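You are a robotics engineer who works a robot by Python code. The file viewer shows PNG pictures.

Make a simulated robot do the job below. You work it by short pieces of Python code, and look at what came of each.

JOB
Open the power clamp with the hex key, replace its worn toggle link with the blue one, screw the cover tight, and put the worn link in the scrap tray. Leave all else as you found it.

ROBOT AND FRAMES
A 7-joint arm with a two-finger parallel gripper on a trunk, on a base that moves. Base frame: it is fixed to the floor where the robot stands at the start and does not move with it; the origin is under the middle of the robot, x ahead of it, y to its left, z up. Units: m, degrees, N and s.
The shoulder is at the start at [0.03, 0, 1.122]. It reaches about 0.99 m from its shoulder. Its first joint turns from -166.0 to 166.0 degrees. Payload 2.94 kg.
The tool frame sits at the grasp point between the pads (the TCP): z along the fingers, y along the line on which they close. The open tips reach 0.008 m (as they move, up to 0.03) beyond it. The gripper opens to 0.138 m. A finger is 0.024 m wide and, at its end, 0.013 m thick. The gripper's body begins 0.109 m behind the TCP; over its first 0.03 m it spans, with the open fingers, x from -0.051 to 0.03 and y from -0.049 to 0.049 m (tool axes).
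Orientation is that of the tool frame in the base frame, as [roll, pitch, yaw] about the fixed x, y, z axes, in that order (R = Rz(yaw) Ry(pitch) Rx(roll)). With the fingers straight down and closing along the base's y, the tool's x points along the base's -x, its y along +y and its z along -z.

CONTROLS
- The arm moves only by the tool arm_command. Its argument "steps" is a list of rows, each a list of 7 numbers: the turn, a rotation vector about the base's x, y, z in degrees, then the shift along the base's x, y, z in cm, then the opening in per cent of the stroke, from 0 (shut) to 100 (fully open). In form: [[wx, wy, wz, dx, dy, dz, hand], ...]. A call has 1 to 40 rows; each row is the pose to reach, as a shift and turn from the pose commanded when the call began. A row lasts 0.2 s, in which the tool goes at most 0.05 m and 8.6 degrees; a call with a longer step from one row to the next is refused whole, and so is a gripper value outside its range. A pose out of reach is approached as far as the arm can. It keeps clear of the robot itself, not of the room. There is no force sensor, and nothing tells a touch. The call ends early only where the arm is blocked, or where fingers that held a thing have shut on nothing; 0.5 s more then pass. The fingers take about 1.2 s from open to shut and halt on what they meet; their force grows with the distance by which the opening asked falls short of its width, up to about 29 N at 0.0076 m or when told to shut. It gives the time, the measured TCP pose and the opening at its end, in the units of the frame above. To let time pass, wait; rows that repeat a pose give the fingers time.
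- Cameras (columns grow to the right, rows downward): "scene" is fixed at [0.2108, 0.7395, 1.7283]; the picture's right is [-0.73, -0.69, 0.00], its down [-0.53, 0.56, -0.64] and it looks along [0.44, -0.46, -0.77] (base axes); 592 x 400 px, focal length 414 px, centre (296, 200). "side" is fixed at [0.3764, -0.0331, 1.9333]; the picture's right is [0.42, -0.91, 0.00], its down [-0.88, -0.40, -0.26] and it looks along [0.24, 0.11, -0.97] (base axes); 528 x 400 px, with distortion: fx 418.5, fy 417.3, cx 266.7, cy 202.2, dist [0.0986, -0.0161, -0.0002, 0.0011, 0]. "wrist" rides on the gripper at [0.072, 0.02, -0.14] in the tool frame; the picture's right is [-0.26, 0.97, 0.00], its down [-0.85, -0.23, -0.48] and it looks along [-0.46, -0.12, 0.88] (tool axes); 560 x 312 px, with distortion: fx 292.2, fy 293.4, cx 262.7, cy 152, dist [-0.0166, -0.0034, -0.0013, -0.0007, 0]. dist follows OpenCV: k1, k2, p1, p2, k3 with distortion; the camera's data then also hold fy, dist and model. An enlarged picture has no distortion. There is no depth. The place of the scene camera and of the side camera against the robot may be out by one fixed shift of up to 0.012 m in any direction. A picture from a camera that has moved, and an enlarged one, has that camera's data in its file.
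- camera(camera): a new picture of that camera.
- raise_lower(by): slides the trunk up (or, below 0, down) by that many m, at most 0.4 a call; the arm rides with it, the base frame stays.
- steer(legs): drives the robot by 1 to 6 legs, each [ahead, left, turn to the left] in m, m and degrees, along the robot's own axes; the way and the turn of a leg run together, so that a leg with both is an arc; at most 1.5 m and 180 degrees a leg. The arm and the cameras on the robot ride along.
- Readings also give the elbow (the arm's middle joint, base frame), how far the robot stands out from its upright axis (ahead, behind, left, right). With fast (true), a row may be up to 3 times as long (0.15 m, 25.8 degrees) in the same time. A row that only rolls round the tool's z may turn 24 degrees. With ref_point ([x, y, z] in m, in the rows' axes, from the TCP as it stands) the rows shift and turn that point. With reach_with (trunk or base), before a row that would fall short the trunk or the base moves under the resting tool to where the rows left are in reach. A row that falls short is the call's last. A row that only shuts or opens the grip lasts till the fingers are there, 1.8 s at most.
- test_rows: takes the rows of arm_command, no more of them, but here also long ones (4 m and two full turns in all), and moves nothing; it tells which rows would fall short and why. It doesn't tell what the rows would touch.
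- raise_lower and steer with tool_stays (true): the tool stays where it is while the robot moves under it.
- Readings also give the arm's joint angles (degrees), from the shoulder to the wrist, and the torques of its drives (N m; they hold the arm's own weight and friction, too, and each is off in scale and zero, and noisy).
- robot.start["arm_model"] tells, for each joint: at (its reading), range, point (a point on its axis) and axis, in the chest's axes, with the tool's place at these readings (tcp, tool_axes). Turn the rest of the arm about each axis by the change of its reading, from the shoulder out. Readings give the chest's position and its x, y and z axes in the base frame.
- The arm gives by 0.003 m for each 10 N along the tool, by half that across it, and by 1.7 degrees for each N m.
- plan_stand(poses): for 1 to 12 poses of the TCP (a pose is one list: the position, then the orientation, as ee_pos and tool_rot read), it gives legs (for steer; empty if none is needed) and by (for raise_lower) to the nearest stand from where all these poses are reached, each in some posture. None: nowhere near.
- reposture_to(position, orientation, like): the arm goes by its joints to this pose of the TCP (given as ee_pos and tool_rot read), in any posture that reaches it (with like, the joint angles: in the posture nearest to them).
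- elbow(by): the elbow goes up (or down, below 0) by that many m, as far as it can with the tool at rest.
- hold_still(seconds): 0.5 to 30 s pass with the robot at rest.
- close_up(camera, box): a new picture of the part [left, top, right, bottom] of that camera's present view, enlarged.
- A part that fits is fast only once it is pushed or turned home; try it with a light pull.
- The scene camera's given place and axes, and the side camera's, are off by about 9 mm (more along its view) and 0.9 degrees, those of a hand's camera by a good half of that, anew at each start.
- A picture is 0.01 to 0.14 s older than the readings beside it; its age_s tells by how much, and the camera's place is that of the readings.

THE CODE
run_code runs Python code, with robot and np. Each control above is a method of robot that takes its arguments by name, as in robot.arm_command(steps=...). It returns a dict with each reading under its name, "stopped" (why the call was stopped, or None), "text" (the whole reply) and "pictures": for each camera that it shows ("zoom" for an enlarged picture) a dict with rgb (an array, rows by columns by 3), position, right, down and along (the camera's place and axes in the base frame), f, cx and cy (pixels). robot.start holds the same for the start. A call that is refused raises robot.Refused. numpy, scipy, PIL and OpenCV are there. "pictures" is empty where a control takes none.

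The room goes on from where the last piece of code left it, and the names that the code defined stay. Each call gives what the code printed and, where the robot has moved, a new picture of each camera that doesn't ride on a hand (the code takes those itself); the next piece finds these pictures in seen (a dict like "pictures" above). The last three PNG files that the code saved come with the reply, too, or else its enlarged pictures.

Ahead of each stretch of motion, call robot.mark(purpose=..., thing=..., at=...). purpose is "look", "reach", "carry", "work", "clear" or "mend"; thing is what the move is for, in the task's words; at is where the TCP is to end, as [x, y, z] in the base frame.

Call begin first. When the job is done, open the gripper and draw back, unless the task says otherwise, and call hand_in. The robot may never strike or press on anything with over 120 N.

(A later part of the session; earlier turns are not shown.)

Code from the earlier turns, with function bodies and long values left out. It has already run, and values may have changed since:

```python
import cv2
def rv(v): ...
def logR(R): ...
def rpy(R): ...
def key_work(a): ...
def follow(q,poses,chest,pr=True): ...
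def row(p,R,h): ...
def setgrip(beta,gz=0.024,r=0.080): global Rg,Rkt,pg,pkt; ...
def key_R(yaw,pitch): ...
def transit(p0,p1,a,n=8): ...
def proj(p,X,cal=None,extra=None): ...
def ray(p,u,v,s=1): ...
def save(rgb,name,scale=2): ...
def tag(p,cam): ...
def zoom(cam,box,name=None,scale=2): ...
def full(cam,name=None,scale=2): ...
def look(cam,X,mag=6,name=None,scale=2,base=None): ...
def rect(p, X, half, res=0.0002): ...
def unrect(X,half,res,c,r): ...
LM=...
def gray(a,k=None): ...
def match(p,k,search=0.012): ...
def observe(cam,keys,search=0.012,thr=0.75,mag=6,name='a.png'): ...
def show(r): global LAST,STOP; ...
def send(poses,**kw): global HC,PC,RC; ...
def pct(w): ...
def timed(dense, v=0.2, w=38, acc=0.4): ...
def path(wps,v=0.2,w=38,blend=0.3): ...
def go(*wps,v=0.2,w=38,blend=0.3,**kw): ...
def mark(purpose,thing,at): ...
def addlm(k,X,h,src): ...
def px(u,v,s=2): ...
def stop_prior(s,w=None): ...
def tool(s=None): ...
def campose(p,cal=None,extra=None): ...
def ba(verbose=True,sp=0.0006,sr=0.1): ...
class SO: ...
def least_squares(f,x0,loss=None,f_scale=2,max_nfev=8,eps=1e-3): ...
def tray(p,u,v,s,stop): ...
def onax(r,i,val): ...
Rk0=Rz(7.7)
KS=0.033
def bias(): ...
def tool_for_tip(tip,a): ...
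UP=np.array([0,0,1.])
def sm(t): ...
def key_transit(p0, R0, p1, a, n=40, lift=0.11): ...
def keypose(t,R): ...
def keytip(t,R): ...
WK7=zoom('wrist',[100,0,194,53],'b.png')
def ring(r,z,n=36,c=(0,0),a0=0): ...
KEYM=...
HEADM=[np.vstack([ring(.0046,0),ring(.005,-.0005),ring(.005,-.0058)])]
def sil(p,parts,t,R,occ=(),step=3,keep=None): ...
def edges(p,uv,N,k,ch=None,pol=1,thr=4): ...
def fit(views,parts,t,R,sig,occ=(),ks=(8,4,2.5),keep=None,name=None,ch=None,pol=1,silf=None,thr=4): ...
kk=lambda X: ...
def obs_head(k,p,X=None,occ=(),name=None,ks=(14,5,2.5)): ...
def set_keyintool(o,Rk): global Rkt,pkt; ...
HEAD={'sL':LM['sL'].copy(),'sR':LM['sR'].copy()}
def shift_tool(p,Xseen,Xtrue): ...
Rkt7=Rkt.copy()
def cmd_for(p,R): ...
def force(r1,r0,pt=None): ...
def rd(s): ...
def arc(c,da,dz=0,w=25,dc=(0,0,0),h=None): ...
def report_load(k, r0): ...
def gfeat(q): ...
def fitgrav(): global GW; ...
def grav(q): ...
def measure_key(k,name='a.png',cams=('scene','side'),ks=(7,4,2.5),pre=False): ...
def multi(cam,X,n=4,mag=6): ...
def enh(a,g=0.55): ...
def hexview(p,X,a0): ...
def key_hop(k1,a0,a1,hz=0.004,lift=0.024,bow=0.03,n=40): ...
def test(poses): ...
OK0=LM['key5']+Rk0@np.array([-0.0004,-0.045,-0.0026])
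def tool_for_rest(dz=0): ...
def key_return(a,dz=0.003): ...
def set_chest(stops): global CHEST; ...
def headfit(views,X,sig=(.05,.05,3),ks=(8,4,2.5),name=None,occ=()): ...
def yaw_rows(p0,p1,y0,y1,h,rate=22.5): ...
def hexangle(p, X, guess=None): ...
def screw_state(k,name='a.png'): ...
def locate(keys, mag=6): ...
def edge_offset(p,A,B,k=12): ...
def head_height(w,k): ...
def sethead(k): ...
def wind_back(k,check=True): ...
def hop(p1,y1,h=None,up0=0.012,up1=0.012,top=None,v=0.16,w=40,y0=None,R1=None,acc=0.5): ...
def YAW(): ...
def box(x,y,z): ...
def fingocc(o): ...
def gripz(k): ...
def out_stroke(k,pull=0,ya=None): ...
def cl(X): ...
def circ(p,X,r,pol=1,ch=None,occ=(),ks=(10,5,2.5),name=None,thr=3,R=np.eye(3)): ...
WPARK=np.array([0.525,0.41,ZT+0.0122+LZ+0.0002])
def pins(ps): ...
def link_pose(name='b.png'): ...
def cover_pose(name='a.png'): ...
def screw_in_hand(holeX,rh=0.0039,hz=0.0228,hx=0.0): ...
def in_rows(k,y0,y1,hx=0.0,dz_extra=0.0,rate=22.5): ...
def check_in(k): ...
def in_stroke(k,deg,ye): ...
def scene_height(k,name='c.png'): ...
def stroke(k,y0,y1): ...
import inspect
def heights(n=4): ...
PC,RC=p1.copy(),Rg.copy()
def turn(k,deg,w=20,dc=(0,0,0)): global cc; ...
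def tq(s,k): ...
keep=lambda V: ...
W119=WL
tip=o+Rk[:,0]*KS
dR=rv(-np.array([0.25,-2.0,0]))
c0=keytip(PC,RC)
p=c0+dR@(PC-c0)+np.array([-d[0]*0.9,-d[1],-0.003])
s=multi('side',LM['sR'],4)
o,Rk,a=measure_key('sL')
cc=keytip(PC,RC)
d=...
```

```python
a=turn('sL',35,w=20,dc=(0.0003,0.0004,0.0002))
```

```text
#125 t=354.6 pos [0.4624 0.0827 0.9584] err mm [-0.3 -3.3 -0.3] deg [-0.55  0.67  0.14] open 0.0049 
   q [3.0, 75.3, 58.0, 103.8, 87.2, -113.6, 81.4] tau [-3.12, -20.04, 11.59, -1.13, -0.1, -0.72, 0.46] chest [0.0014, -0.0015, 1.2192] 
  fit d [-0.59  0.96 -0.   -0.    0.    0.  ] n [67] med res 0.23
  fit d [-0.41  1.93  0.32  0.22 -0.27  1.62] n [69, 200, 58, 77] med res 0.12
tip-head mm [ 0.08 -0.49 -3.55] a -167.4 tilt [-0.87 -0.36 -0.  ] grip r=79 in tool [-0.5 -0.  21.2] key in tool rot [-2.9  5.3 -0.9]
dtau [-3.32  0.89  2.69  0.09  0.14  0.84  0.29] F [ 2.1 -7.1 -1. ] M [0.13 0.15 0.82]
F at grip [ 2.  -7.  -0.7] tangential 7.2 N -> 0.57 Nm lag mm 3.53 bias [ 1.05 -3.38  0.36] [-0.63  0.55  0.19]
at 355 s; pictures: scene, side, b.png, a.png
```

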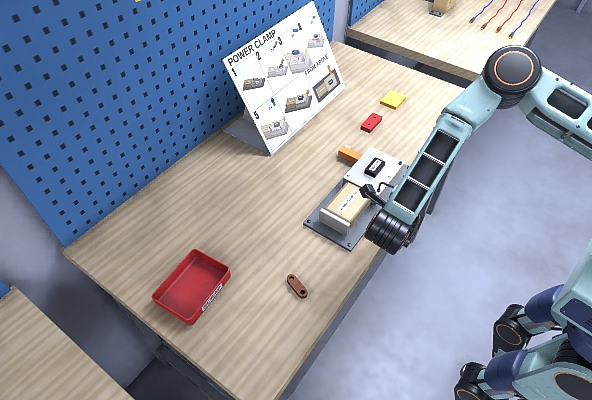

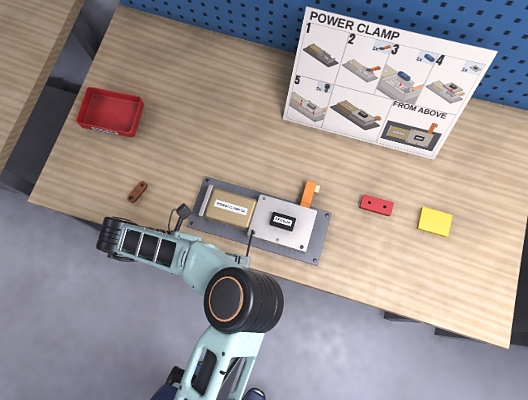

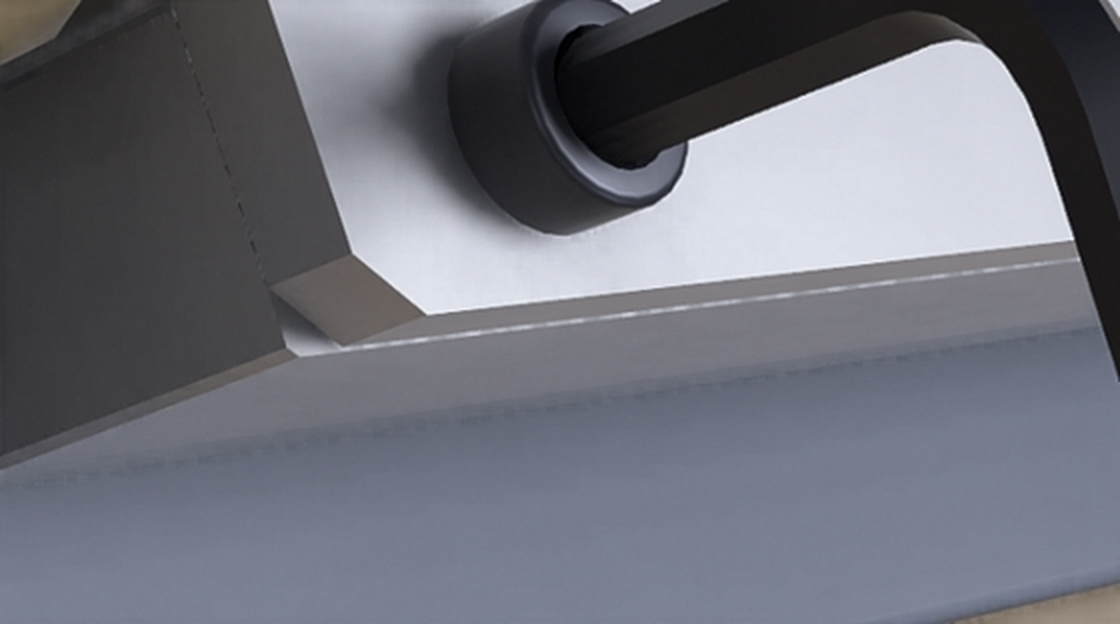

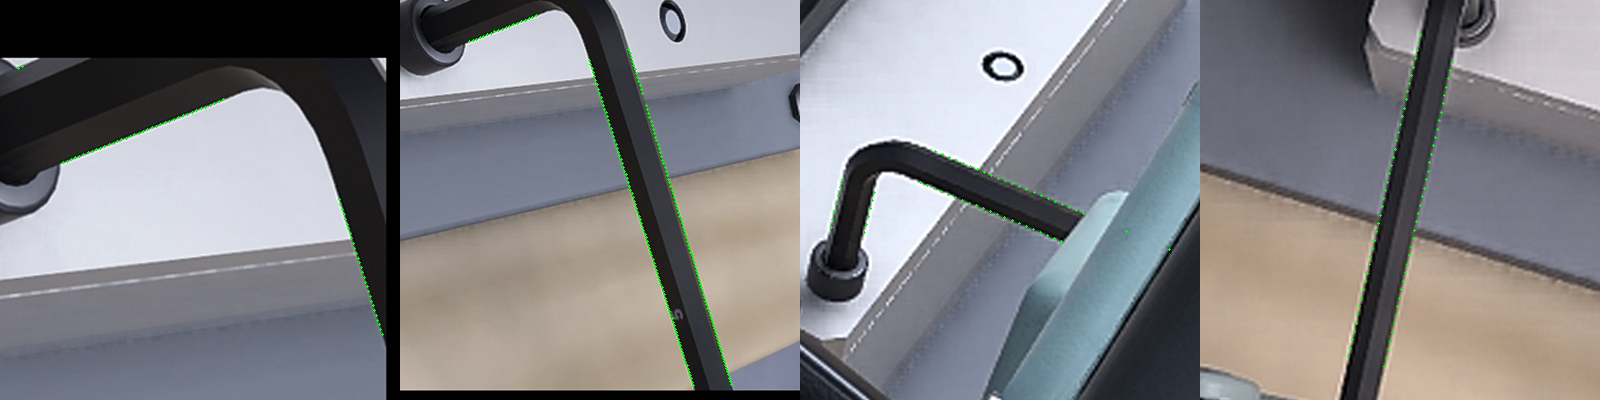

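```python
a=turn('sL',17,w=14)
```

```text
#126 t=356.6 pos [0.467  0.1041 0.9595] err mm [-0.1 -5.8  0.8] deg [-0.43  0.81  0.04] open 0.0049 
   q [-8.9, 70.5, 44.2, 85.8, 107.8, -106.9, 81.3] tau [-4.12, -24.35, 10.86, -4.24, 0.01, -0.22, 0.54] chest [0.0017, -0.0003, 1.2171] 
  fit d [-0.57 -0.13 -0.   -0.    0.    0.  ] n [65] med res 0.27
  fit d [ 0.1   1.09  0.27 -0.01 -0.2   0.85] n [72, 202, 21, 79] med res 0.01
tip-head mm [-0.05 -0.56 -3.7 ] a -183.7 tilt [-1.   -0.23 -0.  ] grip r=79 in tool [-0.5  0.  21.3] key in tool rot [-2.8  6.1 -1.2]
dtau [-4.32 -0.71  4.27 -1.12  0.26  1.34  0.37] F [  0.  -10.2  -1.3] M [0.1  0.16 1.06]
F at grip [ -0.3 -10.4  -0.8] tangential 10.4 N -> 0.82 Nm lag mm 4.28 bias [ 0.2 -4.3  0. ] [-0.49  0.78  0.04]
at 357 s; pictures: scene, side, b.png, a.png
```

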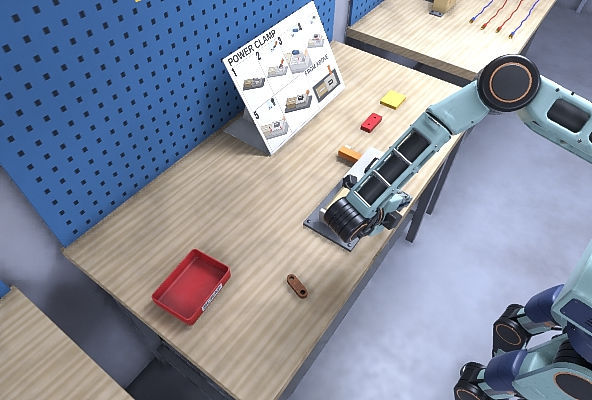

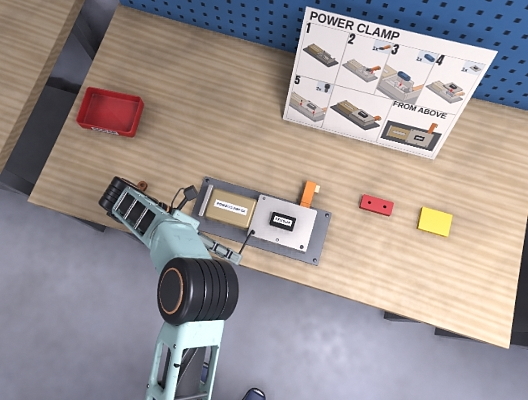

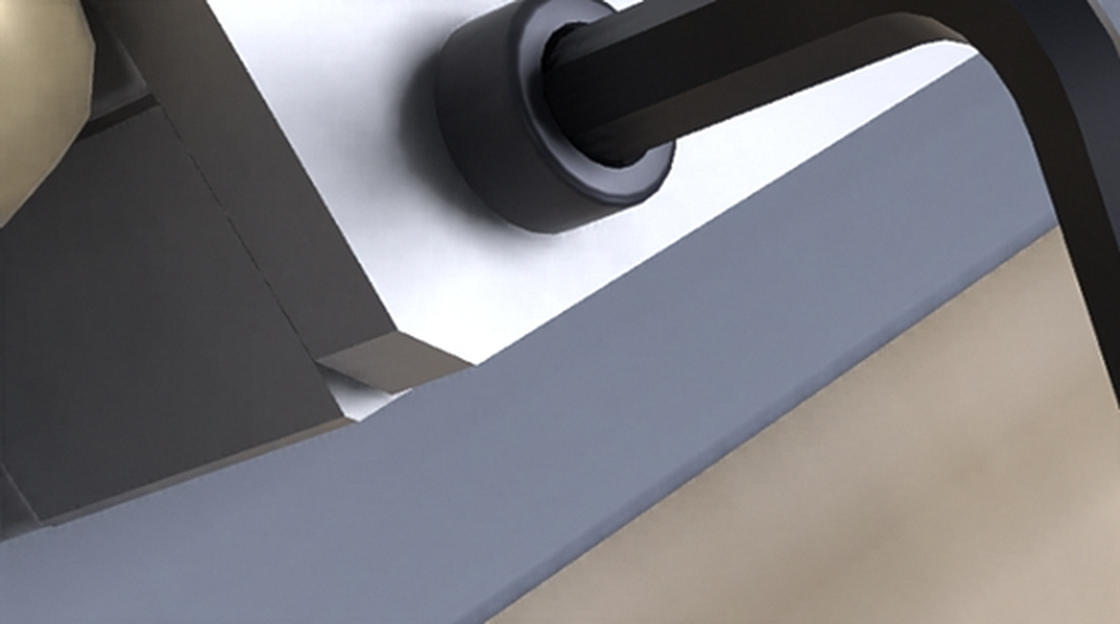

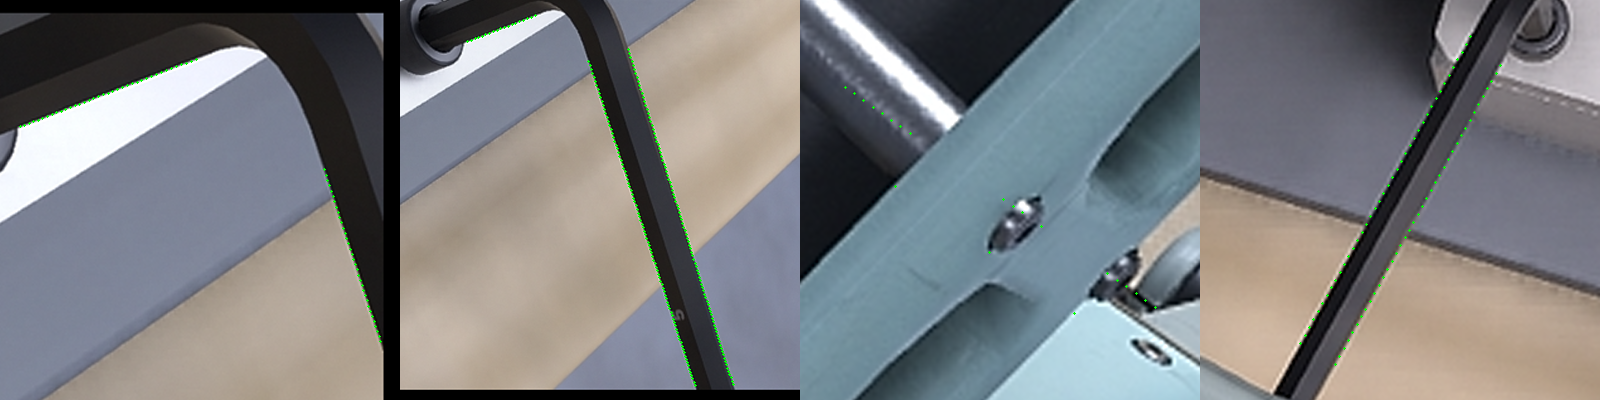

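```python
ims=[]
for p in (WK7,W119):
    u,v=proj(p,LM['sR']-UP*0.003);S=4;print(u,v,p['rgb'].shape)
    ims.append(cv2.warpAffine(p['rgb'],np.array([[S,0,330-u*S],[0,S,330-v*S]],float),(660,660),flags=cv2.INTER_CUBIC))
save(np.hstack(ims),'a.png',1);save(WK7['rgb'],'b.png',1)
print(HEADM[0].shape,np.unique(HEADM[0][:,2].round(5)),np.unique(np.hypot(HEADM[0][:,0],HEADM[0][:,1]).round(5)))
```

```text
361.08447559026024 120.20835077704271 (312, 560, 3)
287.7580237058821 63.75082184274345 (312, 560, 3)
(108, 3) [-0.0058 -0.0005  0.    ] [0.0046 0.005 ]
at 357 s; pictures: a.png, b.png
```

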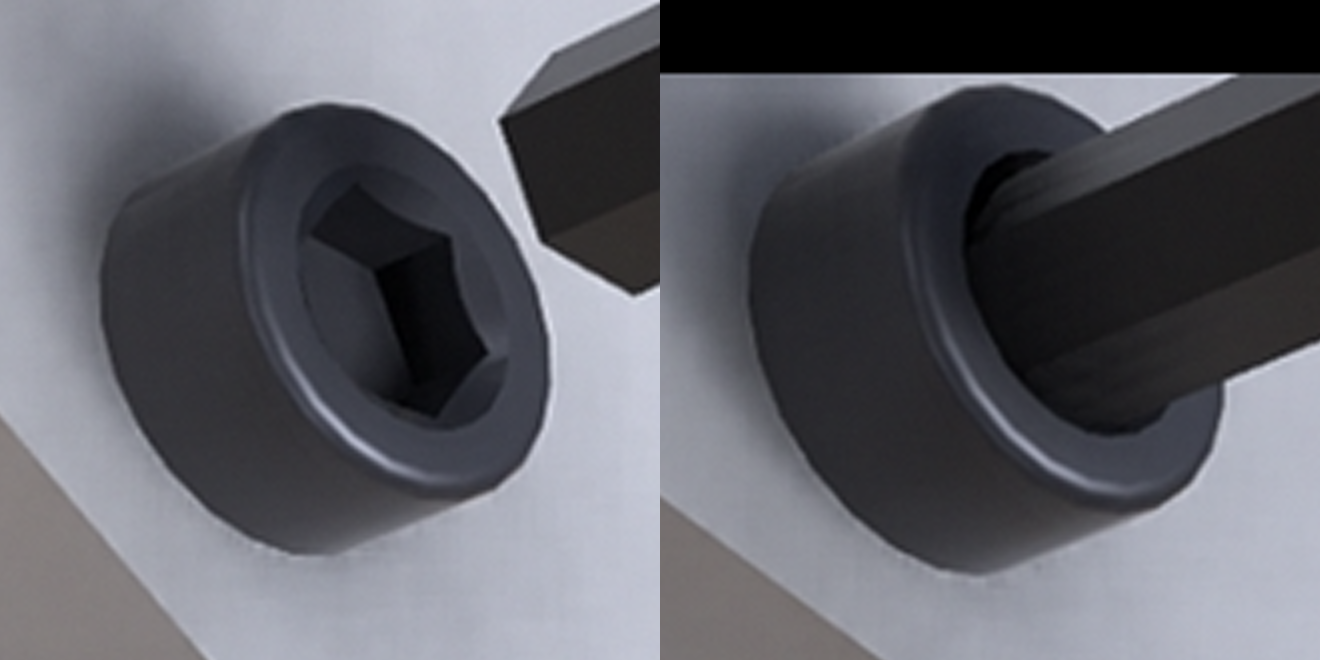

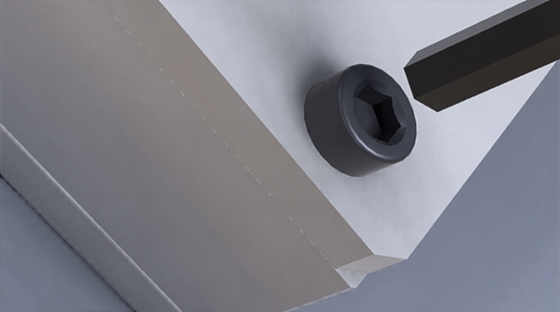

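```python
def headmodel(h): return [np.vstack([ring(0.005,-h,36),ring(0.005,-0.0005,36),ring(0.0046,0,36)])]
def vis_height(p,X,occ=()):
    X=np.array(X,float);X,_=fit([p],HEADM,X,np.eye(3),[3,3,.01,.01,.01,.01],occ=occ,ks=(10,5));x=np.array([0,0,5.8,1.0])
    for it in range(3):
        P,N=sil(p,headmodel(0.0058),X,np.eye(3),occ=occ,step=2)
        def pts(x):
            Q=P.copy();Q[:,:2]*=x[3];m=Q[:,2]<-0.0005;Q[m,2]=-0.0005+(Q[m,2]+0.0005)*(x[2]-0.5)/5.3;return proj(p,X+np.r_[x[:2],0]*1e-3+Q)
        e,ok=edges(p,pts(x),N,3,None,1,4)
        so=least_squares(lambda x:((pts(x)-e)*N).sum(1)[ok],x,'s',0.3);x=so.x
    print('h %.3f scale %.4f'%(x[2],x[3]),x[:2].round(2),'n',ok.sum(),'res %.2f'%np.median(abs(so.fun)));return x[2]
def keyocc(X): return [X+np.vstack([ring(0.0033,0,12),ring(0.0036,0.02,12)])]
vis_height(WK7,LM['sR']);vis_height(WK7,LM['sR'],keyocc(LM['sR']))
vis_height(W119,LM['sR'],keyocc(LM['sR']))
vis_height(WL,LM['sL'],keyocc(LM['sL']))
```

```text
fit d [ 0.02 -0.01 -0.   -0.   -0.    0.  ] n [101] med res 0.26
h 6.127 scale 0.9752 [ 0.13 -0.04] n 161 res 0.13
  fit d [ 0.02  0.01 -0.   -0.   -0.    0.  ] n [80] med res 0.51
h 6.127 scale 0.9752 [ 0.13 -0.06] n 122 res 0.13
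  fit d [ 0.02 -0.02 -0.   -0.   -0.    0.  ] n [77] med res 0.28
h 6.153 scale 0.9837 [ 0.18 -0.14] n 117 res 0.13
  fit d [ 0.  -0.1 -0.  -0.   0.   0. ] n [61] med res 0.26
h 6.031 scale 0.9876 [-0.04 -0.12] n 98 res 0.12
at 357 s; pictures: none, as the robot has not moved
```

```python
Rkt=(rv(np.array([-2.9,5.6,-0.7]))@Rkt7.T).T;pkt=np.array([0,.079,0])-Rkt@np.array([-0.0005,0,0.0208])
pu,Ru=tool_for_tip(HEAD['sL']-UP*0.0031,-181.5)
print((pu-PC)*1000,logR(Ru@RC.T),(pu-tool()[0])*1000,logR(Ru@tool()[1].T))
sv=(PC.copy(),RC.copy());PC,RC=pu,Ru
P=[(pu,Ru,0)]+key_return(-181.5,dz=0.004);PC,RC=sv
print(len(P))
for p,R,h in P:print(np.round(p,3),np.round(keytip(p,R),3),np.round(rpy(R)),np.round(p-R[:,2]*0.272,2))
test(P[:24])
```

```text
[-0.5609 -7.9949  1.0999] [0.5219 1.1902 2.9565] [-0.7627 -3.6905  1.0969] [1.0289 0.4253 2.9068]
45
[0.467 0.102 0.96 ] [0.546 0.082 0.916] [122.  -2.   1.] [0.46 0.33 1.11]
[0.467 0.102 0.962] [0.546 0.082 0.918] [122.  -2.   1.] [0.46 0.33 1.11]
[0.467 0.102 0.966] [0.546 0.082 0.922] [122.  -2.   1.] [0.46 0.33 1.11]
[0.467 0.101 0.971] [0.546 0.082 0.927] [122.  -2.   1.] [0.46 0.33 1.12]
[0.469 0.098 0.978] [0.548 0.082 0.934] [123.  -2.   3.] [0.45 0.33 1.13]
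[0.471 0.096 0.982] [0.551 0.09  0.937] [126.  -2.   8.] [0.43 0.31 1.14]
[0.474 0.091 0.986] [0.554 0.098 0.94 ] [129.  -2.  16.] [0.41 0.29 1.16]
[0.477 0.086 0.99 ] [0.555 0.105 0.943] [132.  -2.  23.] [0.39 0.27 1.17]
[0.481 0.08  0.993] [0.555 0.11  0.946] [135.  -2.  30.] [0.38 0.24 1.18]
[0.486 0.073 0.996] [0.554 0.114 0.949] [138.  -2.  37.] [0.37 0.21 1.2 ]
[0.492 0.065 0.999] [0.552 0.116 0.951] [140.  -2.  44.] [0.37 0.18 1.21]
[0.498 0.056 1.001] [0.549 0.116 0.953] [143.  -2.  51.] [0.37 0.15 1.22]
[0.504 0.046 1.003] [0.546 0.114 0.955] [146.  -2.  59.] [0.37 0.12 1.23]
[0.511 0.036 1.005] [0.542 0.109 0.957] [149.  -2.  66.] [0.38 0.08 1.24]
[0.519 0.025 1.006] [0.538 0.102 0.959] [152.  -2.  73.] [0.39 0.05 1.25]
[0.527 0.014 1.007] [0.533 0.093 0.96 ] [155.  -2.  80.] [0.41 0.02 1.25]
[0.535 0.002 1.008] [0.529 0.082 0.961] [157.  -3.  87.] [ 0.43 -0.    1.26]
[ 0.543 -0.011  1.008] [0.525 0.068 0.962] [160.  -3.  94.] [ 0.45 -0.03  1.26]
[ 0.552 -0.024  1.008] [0.522 0.052 0.963] [163.  -3. 102.] [ 0.48 -0.05  1.27]
[ 0.561 -0.037  1.008] [0.52  0.033 0.963] [166.  -3. 109.] [ 0.5  -0.07  1.27]
[ 0.57  -0.05   1.007] [0.518 0.013 0.964] [168.  -3. 116.] [ 0.53 -0.09  1.27]
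[ 0.58  -0.063  1.006] [ 0.518 -0.008  0.964] [171.  -3. 123.] [ 0.55 -0.1   1.27]
[ 0.589 -0.077  1.005] [ 0.52  -0.032  0.963] [173.  -3. 131.] [ 0.57 -0.11  1.27]
[ 0.599 -0.091  1.003] [ 0.523 -0.056  0.963] [176.  -3. 138.] [ 0.59 -0.11  1.27]
[ 0.608 -0.104  1.002] [ 0.528 -0.081  0.962] [178.  -3. 145.] [ 0.61 -0.12  1.27]
[ 0.618 -0.118  1.   ] [ 0.534 -0.107  0.961] [-179.   -3.  153.] [ 0.63 -0.12  1.27]
[ 0.627 -0.132  0.997] [ 0.543 -0.133  0.96 ] [-177.   -3.  160.] [ 0.64 -0.12  1.27]
[ 0.637 -0.145  0.995] [ 0.553 -0.159  0.959] [-174.   -3.  167.] [ 0.66 -0.12  1.26]
[ 0.646 -0.158  0.992] [ 0.564 -0.184  0.957] [-172.   -3.  175.] [ 0.66 -0.12  1.26]
[ 0.655 -0.171  0.988] [ 0.578 -0.208  0.955] [-170.   -3. -178.] [ 0.67 -0.12  1.26]
[ 0.664 -0.183  0.985] [ 0.592 -0.232  0.953] [-167.   -3. -171.] [ 0.67 -0.12  1.25]
[ 0.673 -0.195  0.981] [ 0.608 -0.254  0.951] [-165.   -3. -163.] [ 0.66 -0.12  1.24]
[ 0.681 -0.206  0.977] [ 0.625 -0.274  0.948] [-163.   -3. -156.] [ 0.66 -0.13  1.24]
[ 0.689 -0.217  0.973] [ 0.643 -0.292  0.945] [-161.   -2. -148.] [ 0.65 -0.14  1.23]
[ 0.697 -0.227  0.968] [ 0.662 -0.308  0.942] [-159.   -2. -141.] [ 0.64 -0.14  1.22]
[ 0.704 -0.236  0.963] [ 0.681 -0.322  0.939] [-157.   -2. -133.] [ 0.63 -0.16  1.21]
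[ 0.711 -0.244  0.958] [ 0.7   -0.333  0.935] [-155.   -2. -126.] [ 0.62 -0.17  1.21]
[ 0.717 -0.252  0.953] [ 0.718 -0.341  0.931] [-153.   -2. -118.] [ 0.61 -0.19  1.2 ]
[ 0.722 -0.258  0.947] [ 0.736 -0.347  0.926] [-152.   -2. -111.] [ 0.61 -0.2   1.19]
[ 0.727 -0.263  0.941] [ 0.753 -0.35   0.922] [-150.   -2. -103.] [ 0.6  -0.22  1.18]
[ 0.731 -0.268  0.935] [ 0.769 -0.35   0.917] [-149.   -2.  -96.] [ 0.59 -0.25  1.17]
[ 0.735 -0.271  0.929] [ 0.784 -0.347  0.911] [-148.   -2.  -88.] [ 0.59 -0.27  1.16]
[ 0.739 -0.273  0.916] [ 0.793 -0.346  0.898] [-147.   -2.  -84.] [ 0.59 -0.28  1.15]
[ 0.739 -0.273  0.902] [ 0.793 -0.346  0.885] [-147.   -2.  -84.] [ 0.59 -0.28  1.13]
[ 0.739 -0.273  0.898] [ 0.793 -0.346  0.88 ] [-147.   -2.  -84.] [ 0.59 -0.28  1.13]
every row is in reach
at 357 s; pictures: scene, side
```

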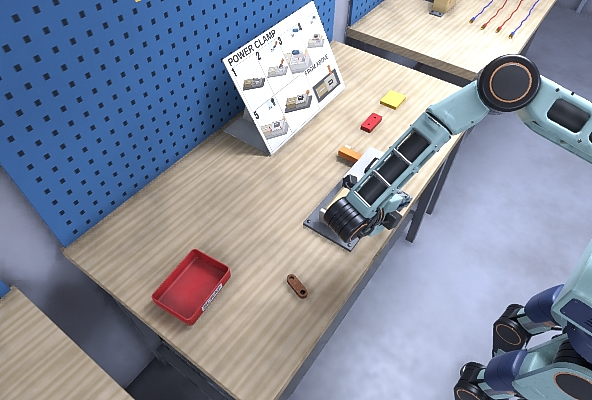

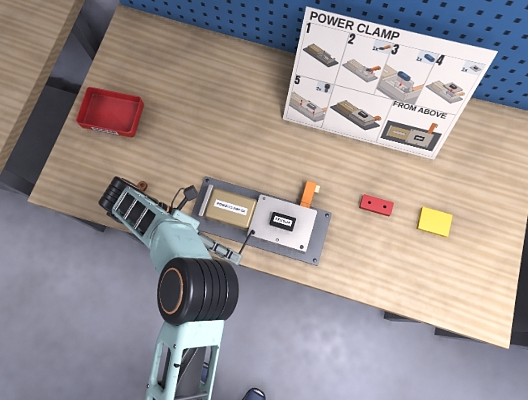

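```python
def test2(poses):
    if len(poses)>40:poses=[poses[int(round(i))] for i in np.linspace(0,len(poses)-1,40)]
    rows=[row(*x) for x in poses];prev=np.zeros(3)
    for r_ in rows:
        v=np.array(r_[:3]);n=np.linalg.norm(v)
        if n>1e-6:
            alt=v*(n-360)/n
            if np.linalg.norm(alt-prev)<np.linalg.norm(v-prev):v=alt
        r_[:3]=map(float,v);prev=v
    t=robot.test_rows(steps=rows);print(t['text']);return t['text'].startswith('every')
test2(P)
```

```text
would fall short: row 29, 30, 31, 32, 33, 34, 35, 36, 37, 38, 39, 40 (row 29: joint 7 at its end (1 is at the shoulder); short by 0.024 m and 17.0 degrees; another posture of the arm reaches the last pose; with reach_with the robot looks for a place from which the rows are in reach)
at 357 s; pictures: scene, side
```

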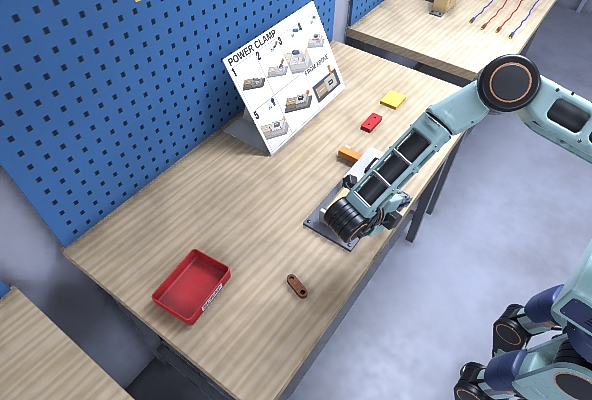

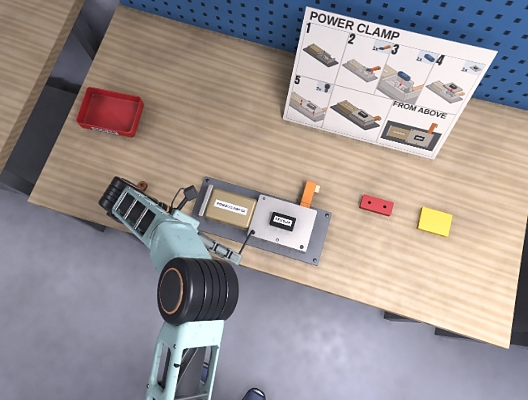

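```python
sv=(PC.copy(),RC.copy());PC,RC=pu,Ru
P=[(pu,Ru,0),(pu+UP*0.0005,Ru,0)]+key_return(178.5,dz=0.004);PC,RC=sv
print(len(P))
for p,R,h in P:print(np.round(p,3),np.round(keytip(p,R),3),np.round(rpy(R)),np.round(p-R[:,2]*0.272,2),np.round(p+R@[0.072,0.02,-0.14],2))
test2(P)
```

```text
27
[0.467 0.102 0.96 ] [0.546 0.082 0.916] [122.  -2.   1.] [0.46 0.33 1.11] [0.53 0.21 1.05]
[0.467 0.102 0.96 ] [0.546 0.082 0.916] [122.  -2.   1.] [0.46 0.33 1.11] [0.53 0.21 1.05]
[0.467 0.102 0.962] [0.546 0.082 0.918] [122.  -2.   1.] [0.46 0.33 1.11] [0.53 0.21 1.06]
[0.467 0.102 0.966] [0.546 0.082 0.922] [122.  -2.   1.] [0.46 0.33 1.11] [0.53 0.21 1.06]
[0.467 0.101 0.971] [0.546 0.082 0.927] [122.  -2.   1.] [0.46 0.33 1.12] [0.54 0.21 1.07]
[0.47  0.097 0.98 ] [0.548 0.077 0.935] [124.  -2.  -1.] [0.47 0.32 1.13] [0.54 0.2  1.08]
[0.475 0.09  0.987] [0.552 0.069 0.941] [130.  -2.  -5.] [0.49 0.3  1.16] [0.55 0.18 1.09]
[0.484 0.076 0.995] [0.561 0.054 0.948] [136.  -2.  -9.] [0.51 0.26 1.19] [0.56 0.15 1.11]
[0.496 0.058 1.   ] [0.572 0.035 0.953] [143.  -2. -14.] [0.53 0.22 1.22] [0.58 0.11 1.13]
[0.511 0.036 1.004] [0.587 0.012 0.957] [149.  -2. -19.] [0.55 0.17 1.24] [0.59 0.07 1.14]
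[0.527 0.014 1.007] [ 0.602 -0.012  0.96 ] [155.  -3. -24.] [0.56 0.12 1.25] [0.6  0.03 1.14]
[ 0.542 -0.009  1.008] [ 0.618 -0.036  0.962] [160.  -3. -28.] [0.58 0.08 1.26] [ 0.61 -0.01  1.15]
[ 0.558 -0.032  1.008] [ 0.634 -0.061  0.963] [165.  -3. -32.] [0.59 0.04 1.27] [ 0.62 -0.05  1.15]
[ 0.574 -0.055  1.007] [ 0.65  -0.086  0.964] [169.  -3. -36.] [ 0.59 -0.01  1.27] [ 0.63 -0.09  1.15]
[ 0.59  -0.078  1.005] [ 0.666 -0.111  0.963] [174.  -3. -40.] [ 0.6  -0.05  1.27] [ 0.64 -0.12  1.15]
[ 0.606 -0.101  1.002] [ 0.682 -0.136  0.963] [178.  -3. -43.] [ 0.6  -0.08  1.27] [ 0.64 -0.16  1.15]
[ 0.622 -0.123  0.999] [ 0.697 -0.162  0.961] [-178.   -3.  -47.] [ 0.61 -0.12  1.27] [ 0.65 -0.19  1.14]
[ 0.638 -0.146  0.994] [ 0.712 -0.187  0.959] [-174.   -3.  -51.] [ 0.61 -0.15  1.26] [ 0.65 -0.22  1.13]
[ 0.654 -0.168  0.989] [ 0.728 -0.213  0.956] [-170.   -3.  -55.] [ 0.61 -0.18  1.26] [ 0.66 -0.25  1.13]
[ 0.669 -0.19   0.983] [ 0.742 -0.238  0.952] [-166.   -3.  -59.] [ 0.61 -0.21  1.25] [ 0.66 -0.27  1.12]
[ 0.685 -0.211  0.975] [ 0.756 -0.264  0.947] [-162.   -3.  -63.] [ 0.61 -0.24  1.23] [ 0.66 -0.3   1.11]
[ 0.701 -0.232  0.965] [ 0.769 -0.289  0.94 ] [-158.   -2.  -68.] [ 0.6  -0.26  1.22] [ 0.66 -0.32  1.09]
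[ 0.717 -0.251  0.953] [ 0.781 -0.314  0.931] [-153.   -2.  -74.] [ 0.6  -0.28  1.2 ] [ 0.66 -0.34  1.07]
[ 0.731 -0.267  0.936] [ 0.789 -0.337  0.917] [-149.   -2.  -80.] [ 0.59 -0.28  1.17] [ 0.65 -0.35  1.05]
[ 0.739 -0.273  0.916] [ 0.793 -0.346  0.899] [-147.   -2.  -84.] [ 0.59 -0.28  1.15] [ 0.65 -0.35  1.03]
[ 0.739 -0.273  0.902] [ 0.793 -0.346  0.885] [-147.   -2.  -84.] [ 0.59 -0.28  1.13] [ 0.65 -0.35  1.01]
[ 0.739 -0.273  0.898] [ 0.793 -0.346  0.88 ] [-147.   -2.  -84.] [ 0.59 -0.28  1.13] [ 0.65 -0.35  1.01]
every row is in reach
at 357 s; pictures: scene, side
```

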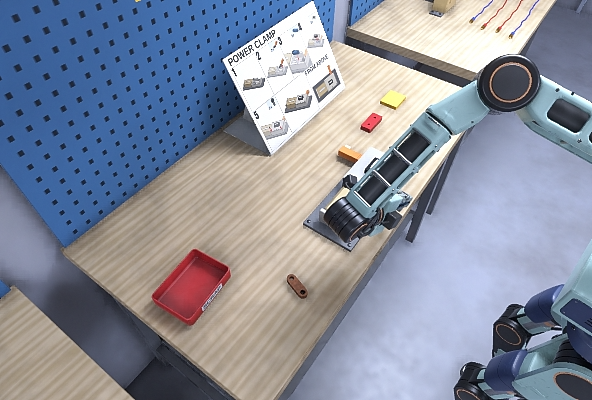

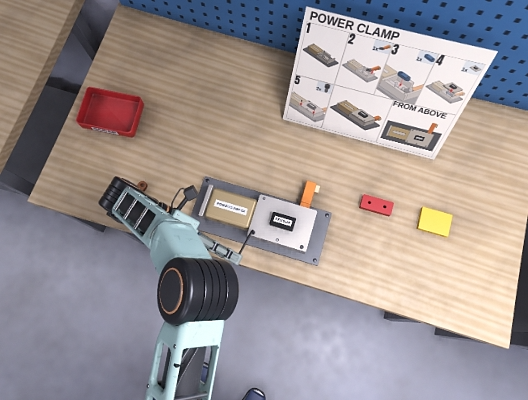

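```python
mark('carry','hex key',P[-1][0]);send(P)
t,R=tool();o,Rk=keypose(t,R)
vs=[zoom('wrist',[160,0,340,100]),look('scene',o+Rk@[0.012,0.03,0],6),look('side',o+Rk@[0.012,0.03,0],6)]
o,Rk=fit(vs,KEYM,o,Rk,[1,1,1,1,1,1],keep=kk,name='a.png',ks=(7,4,2.5))
print('key-rest mm',((o-OK0)*1000).round(2),rpy(Rk),'grip',((o+Rk@[0,.06,0]-OK0-Rk0@[0,.06,0])*1000).round(2),'tip',((o+Rk@[KS,0,0]-OK0-Rk0@[KS,0,0])*1000).round(2),bias())
zoom('wrist',[160,0,400,134],'b.png')
ims=[]
for k in ('sL','sR'):
    s=multi('side',LM[k],4);print(k,'hex',hexangle(s,LM[k]));ims.append(hexview(s,LM[k],hexangle(s,LM[k])[0]))
save(np.hstack(ims),'c.png',1)
```

```text
#127 t=362.4 pos [ 0.7385 -0.2734  0.9004] err mm [-0.1 -0.5  2.8] deg [-0.46 -0.62  0.12] open 0.0049 
   q [49.4, 74.6, 45.4, 66.4, 128.9, -26.0, 81.8] tau [0.44, -23.39, 6.33, -4.56, 0.3, 0.07, 0.31] chest [0.0021, 0.0003, 1.2171] 
  fit d [  5.03  -1.11  -7.04  11.07 -11.06   5.71] n [214, 24, 39] med res 0.13
key-rest mm [ 5.69 -1.87  0.41] [  8.495  -13.346   12.3081] grip [-0.92 -3.78  9.03] tip [4.36 0.56 8.02] (array([ 0.0005, -0.0006,  0.0026]), array([-0.4582, -0.5757, -0.0373]))
sL hex (np.float32(2.8719482), np.float32(0.5115735))
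sR hex (np.float32(55.71222), np.float32(0.36557063))
at 362 s; pictures: scene, side, a.png, b.png, c.png
```

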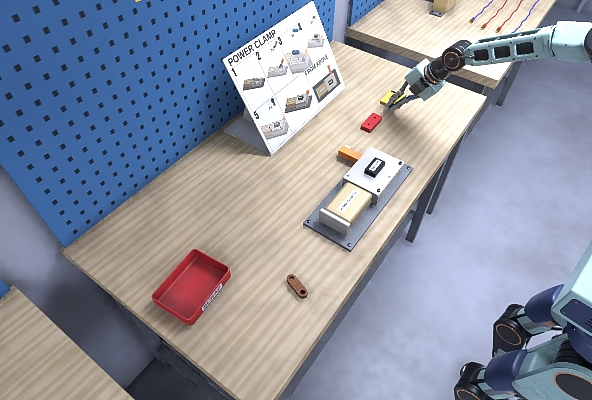

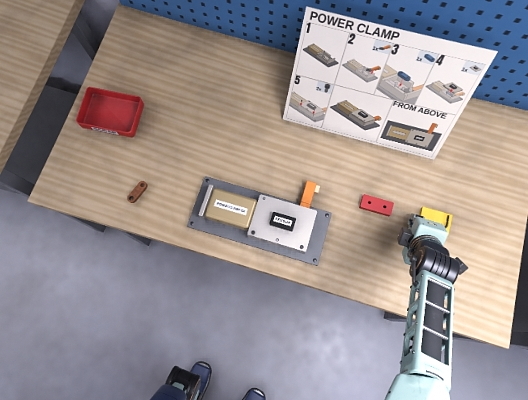

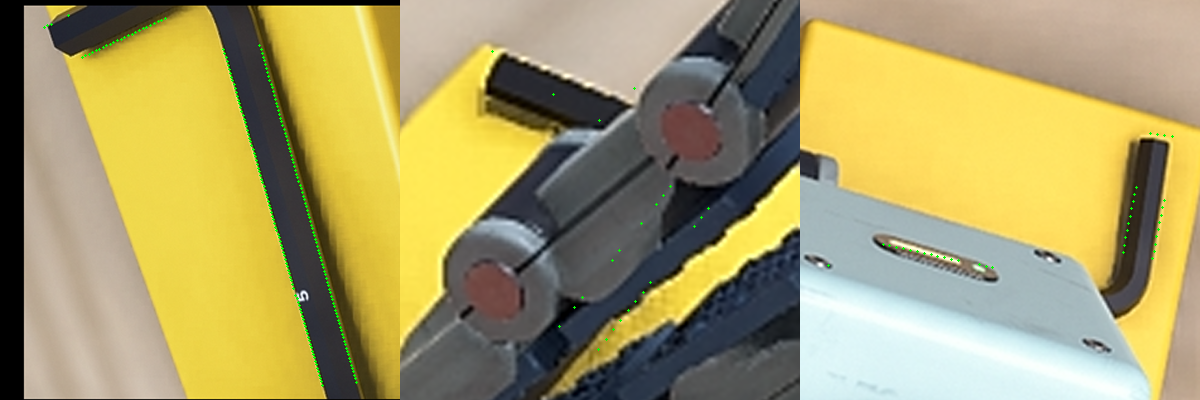

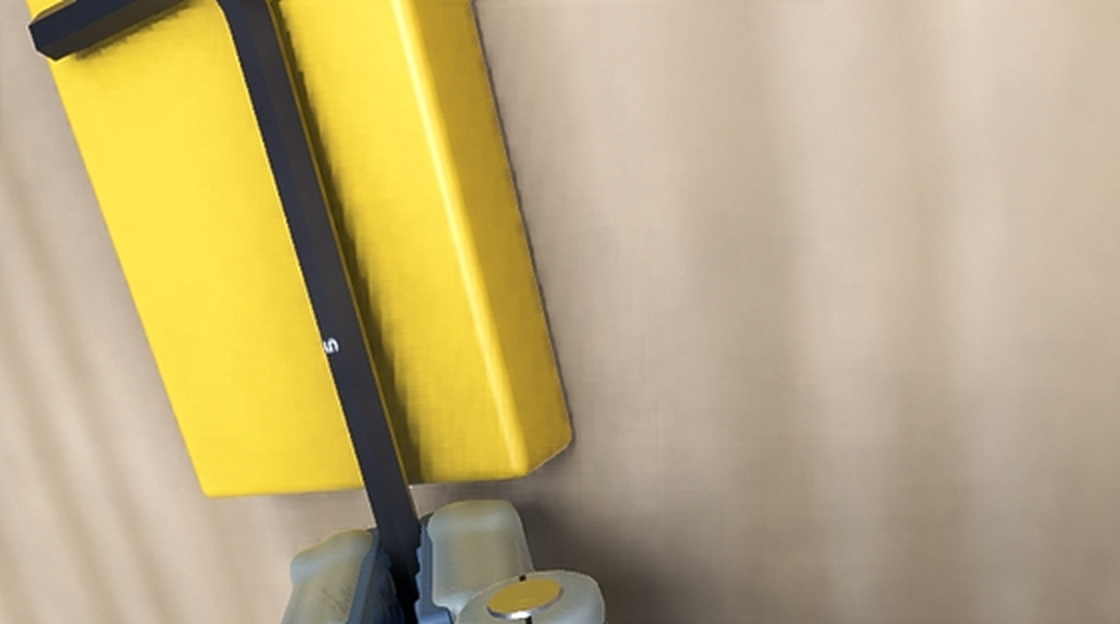

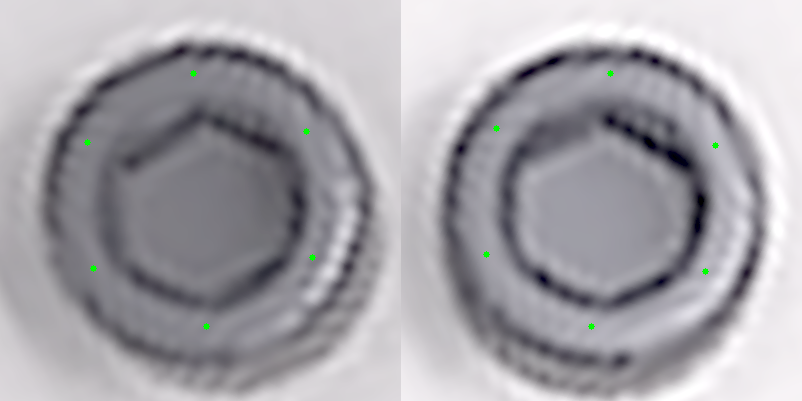

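```python
heights(6)
t,R=tool();o,Rk=keypose(t,R);print('key-rest mm',((o-OK0)*1000).round(2),rpy(Rk))
ims=[]
for v in vs:
    im=v['rgb'].copy()
    for V in KEYM:
        uv=proj(v,o+V@Rk.T);h=cv2.convexHull(uv.astype(np.float32))
        cv2.polylines(im,[np.round(h*8).astype(np.int32)],True,(0,255,0),1,cv2.LINE_AA,3)
    ims.append(im[:312])
save(np.hstack(ims),'b.png',1)
```

```text
fit d [-0.01 -0.01  0.   -0.   -0.    0.  ] n [22] med res 0.12
  fit d [-0.   -0.    0.08 -0.    0.    0.  ] n [22] med res 0.06
  fit d [ 0.01  0.01 -0.15 -0.   -0.   -0.  ] n [22] med res 0.10
  fit d [ 0.    0.   -0.01 -0.   -0.   -0.  ] n [22] med res 0.13
{'sL': np.float64(0.076), 'sR': np.float64(-0.01)}
key-rest mm [ 0.66 -0.76  7.45] [-0.5311 -0.5092  7.665 ]
at 362 s; pictures: a.png, b.png
```

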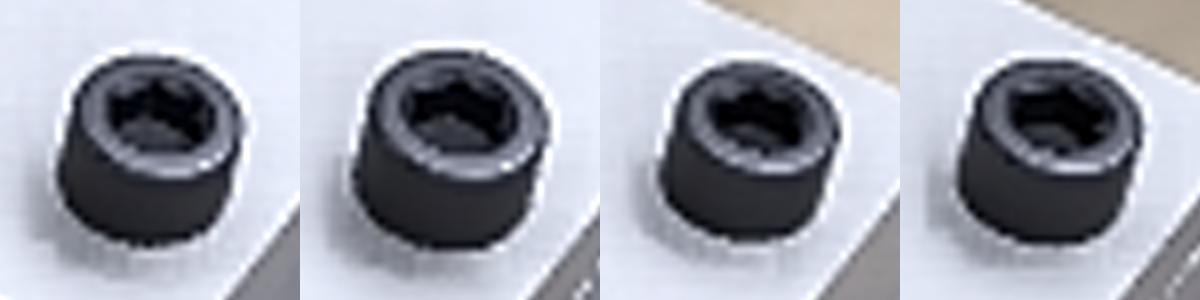

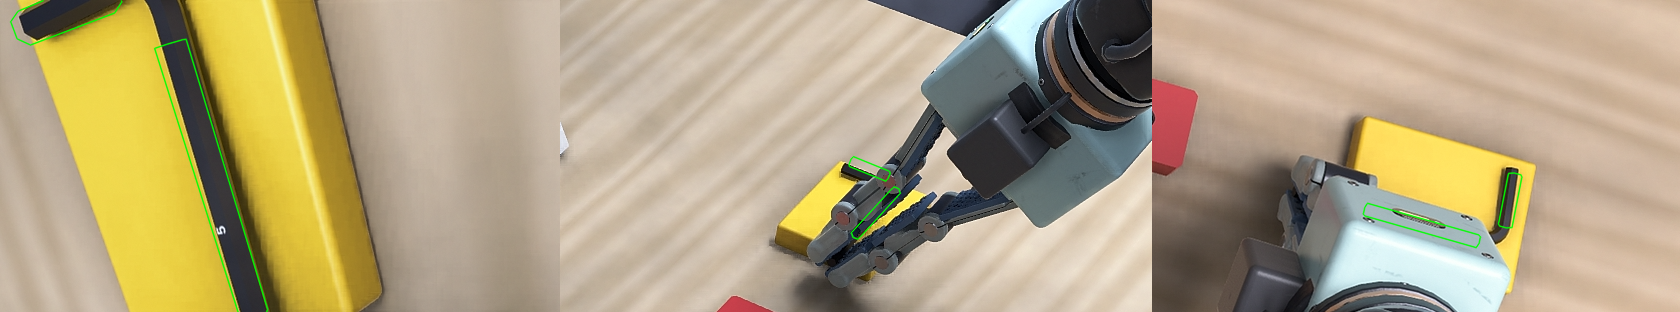

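```python
Rkt=(rv(np.array([-1.5,3.2,-0.2]))@Rkt7.T).T;pkt=np.array([0,.079,0])-Rkt@np.array([-0.0005,0,0.0206])
o,Rk=keypose(t,R)
def silk(p,parts,t_,R_,occ=(),keep=None):
    return sil(p,parts,t_,R_,occ=occ,keep=(kk if p['cam']=='wrist' else (lambda X:kk(X) and X[0]>0.016)))
o,Rk=fit(vs,KEYM,o,Rk,[1,1,1,.5,.5,.5],silf=silk,name='a.png',ks=(4,3,2))
print('key-rest mm',((o-OK0)*1000).round(2),rpy(Rk),'r60',((o+Rk@[0,.06,0]-OK0-Rk0@[0,.06,0])*1000).round(2),'tip',((o+Rk@[KS,0,0]-OK0-Rk0@[KS,0,0])*1000).round(2))
```

```text
fit d [ 6.26 -1.31 -6.87  6.54 -7.55  3.62] n [215, 14, 18] med res 0.11
key-rest mm [ 8.13 -1.85 -2.32] [  6.8348 -10.5384  11.6471] r60 [ 2.87 -3.23  4.7 ] tip [7.21 0.28 3.72]
at 362 s; pictures: a.png
```

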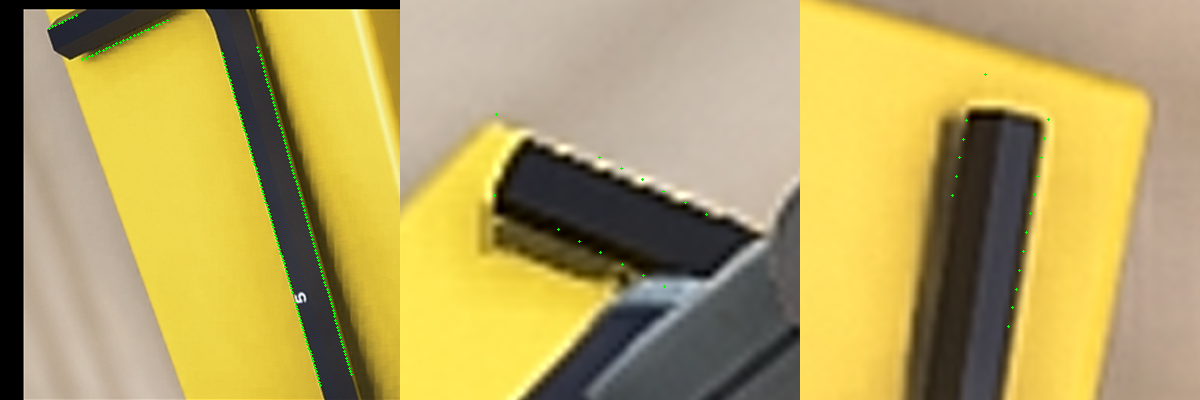

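```python
ims=[]
for v,c in ((vs[1],(284,168)),(vs[2],(360,168))):
    S=12;im=cv2.warpAffine(v['rgb'],np.array([[S,0,250-c[0]*S],[0,S,250-c[1]*S]],float),(500,500),flags=cv2.INTER_CUBIC);cv2.circle(im,(250,250),3,(0,255,0),-1);ims.append(im)
save(np.hstack(ims),'a.png',1)
def f(X):return np.r_[proj(vs[1],X*1e-3)-(284,168),proj(vs[2],X*1e-3)-(360,168)]
so=least_squares(f,(OK0+Rk0@[KS,0,0])*1e3);print(so.x-(OK0+Rk0@[KS,0,0])*1e3,so.fun)
```

```text
[ 4.9841 -0.753   1.4995] [-1.3631 -0.8402 -0.1665  1.1942]
at 362 s; pictures: a.png
```

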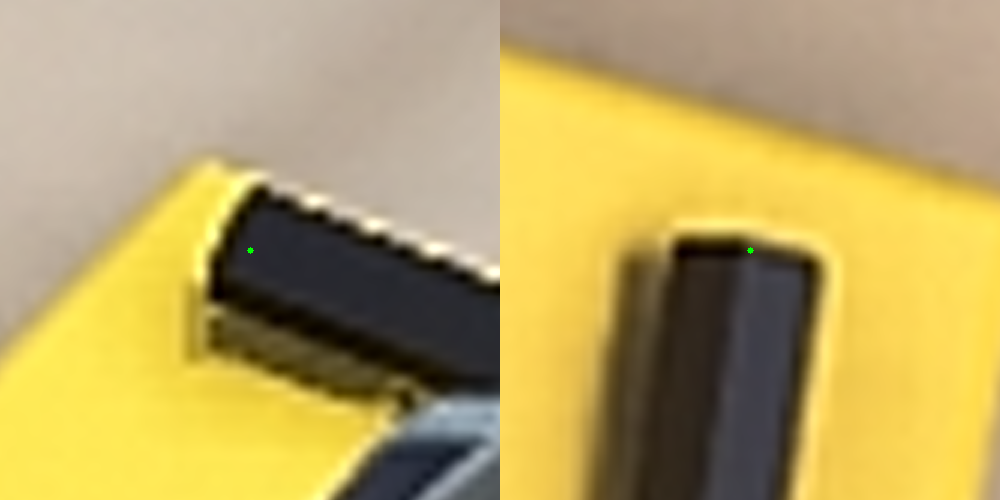

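```python
tipm=so.x*1e-3+[0.0003,0,0.0007]
def setk(b):
    global Rkt,pkt
    Rkt=(rv(np.array([-2.5,b,-0.3]))@Rkt7.T).T;pkt=np.array([0,.079,0])-Rkt@np.array([-0.0005,0,0.0208])
def f(b):setk(b[0]);return (keytip(t,R)-tipm)*1e3
s2=least_squares(f,np.array([9.0]));setk(s2.x[0]);print(s2.x,s2.fun)
p0,R0=tool_for_rest(0.0008);b=bias();p0=p0-b[0]*0.5
print(p0,rpy(R0),(p0-PC)*1000)
mark('carry','hex key',p0)
go((p0,R0,0),v=0.02,w=15)
t,R=tool();o,Rk=keypose(t,R);print('key-rest mm',((o-OK0)*1000).round(2),rpy(Rk),bias())
v=zoom('wrist',[160,0,400,134])
im=cv2.resize(v['rgb'],None,fx=2,fy=2,interpolation=cv2.INTER_CUBIC)
for V in KEYM:
    uv=proj(v,OK0+V@Rk0.T)*2+0.5;h=cv2.convexHull(uv.astype(np.float32))
    cv2.polylines(im,[np.round(h*8).astype(np.int32)],True,(0,255,0),1,cv2.LINE_AA,3)
save(im,'a.png',1)
```

```text
[0.6933] [-1.7432  1.8799 -0.1824]
[ 0.7383 -0.2708  0.8931] [-147.6954   -6.584   -86.1027] [-0.3247  2.0872 -4.5271]
#128 t=363.7 pos [ 0.7383 -0.2708  0.8941] err mm [ 0. -0.  1.] deg [-0.33  0.18  0.08] open 0.0049 
   q [44.2, 70.8, 36.7, 69.4, 125.5, -21.3, 92.3] tau [0.75, -24.94, 6.59, -5.55, 0.07, 0.74, 0.17] chest [0.0022, 0.0001, 1.2171] 
key-rest mm [-0.29  0.59  0.65] [-0.2759  0.2069  7.7233] (array([-0.    ,  0.0004,  0.0008]), array([-0.3012,  0.168 ,  0.0238]))
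at 364 s; pictures: scene, side, a.png
```

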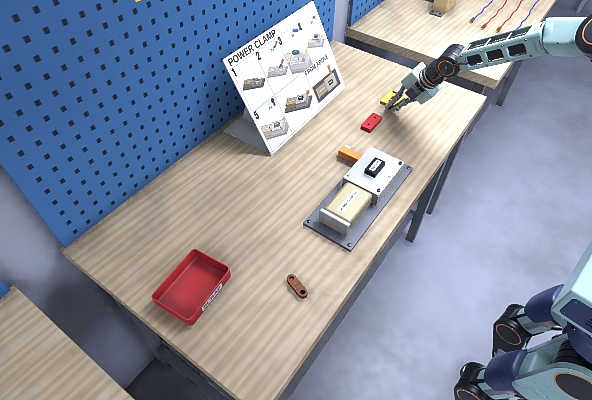

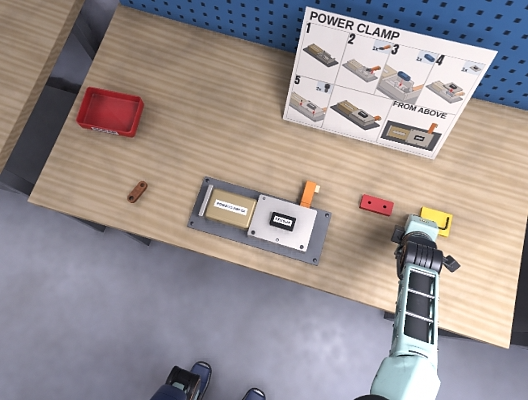

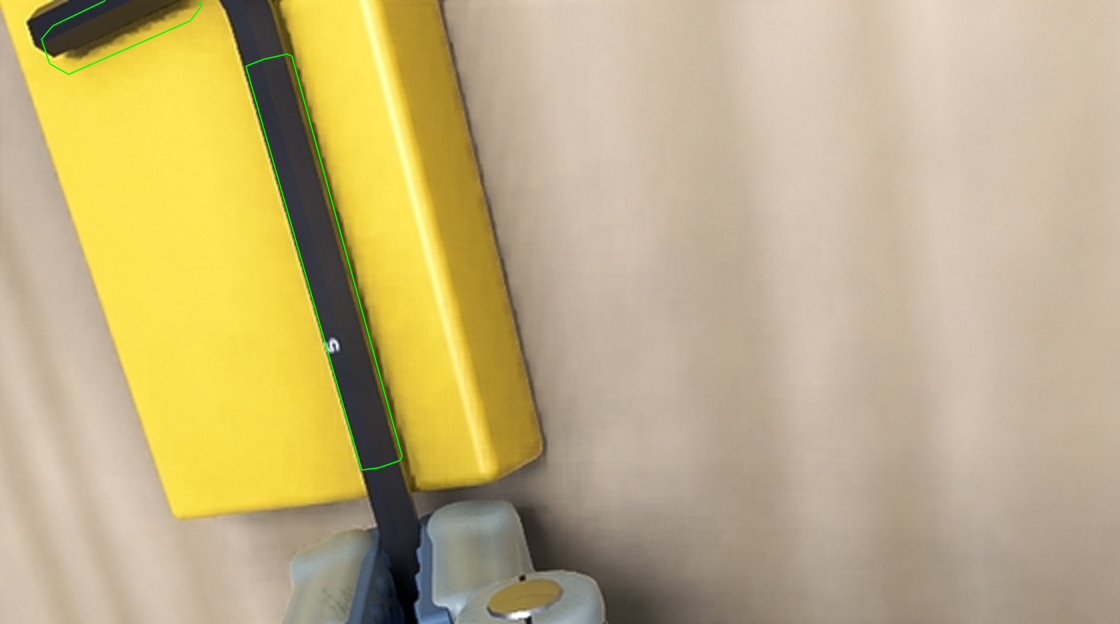

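```python
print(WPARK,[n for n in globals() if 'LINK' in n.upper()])
X=np.array([0.525,0.409,0.873])
vs=[look('scene',X,6),look('side',X,6)]
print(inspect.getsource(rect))
ims=[rect(v,X,0.045,0.00018).copy() for v in vs]
for im in ims:cv2.drawMarker(im,(250,250),(0,255,0),cv2.MARKER_CROSS,30,1)
save(np.hstack(ims),'a.png',1)
T=np.array([0.694,0.577,0.897]);vt=[look('scene',T,4),look('side',T,4)]
save(np.hstack([v['rgb'] for v in vt]),'b.png',1)
```

```text
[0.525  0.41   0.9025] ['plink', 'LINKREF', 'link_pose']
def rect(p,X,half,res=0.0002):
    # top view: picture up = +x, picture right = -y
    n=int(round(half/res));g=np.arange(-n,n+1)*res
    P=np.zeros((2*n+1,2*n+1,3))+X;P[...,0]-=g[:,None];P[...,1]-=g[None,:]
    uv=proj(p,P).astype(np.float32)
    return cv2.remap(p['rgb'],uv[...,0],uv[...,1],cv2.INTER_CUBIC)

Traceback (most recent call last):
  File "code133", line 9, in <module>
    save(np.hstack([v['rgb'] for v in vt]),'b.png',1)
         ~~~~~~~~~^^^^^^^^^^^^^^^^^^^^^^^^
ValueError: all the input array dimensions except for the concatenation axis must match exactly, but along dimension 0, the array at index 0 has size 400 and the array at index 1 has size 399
at 364 s; pictures: a.png
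```

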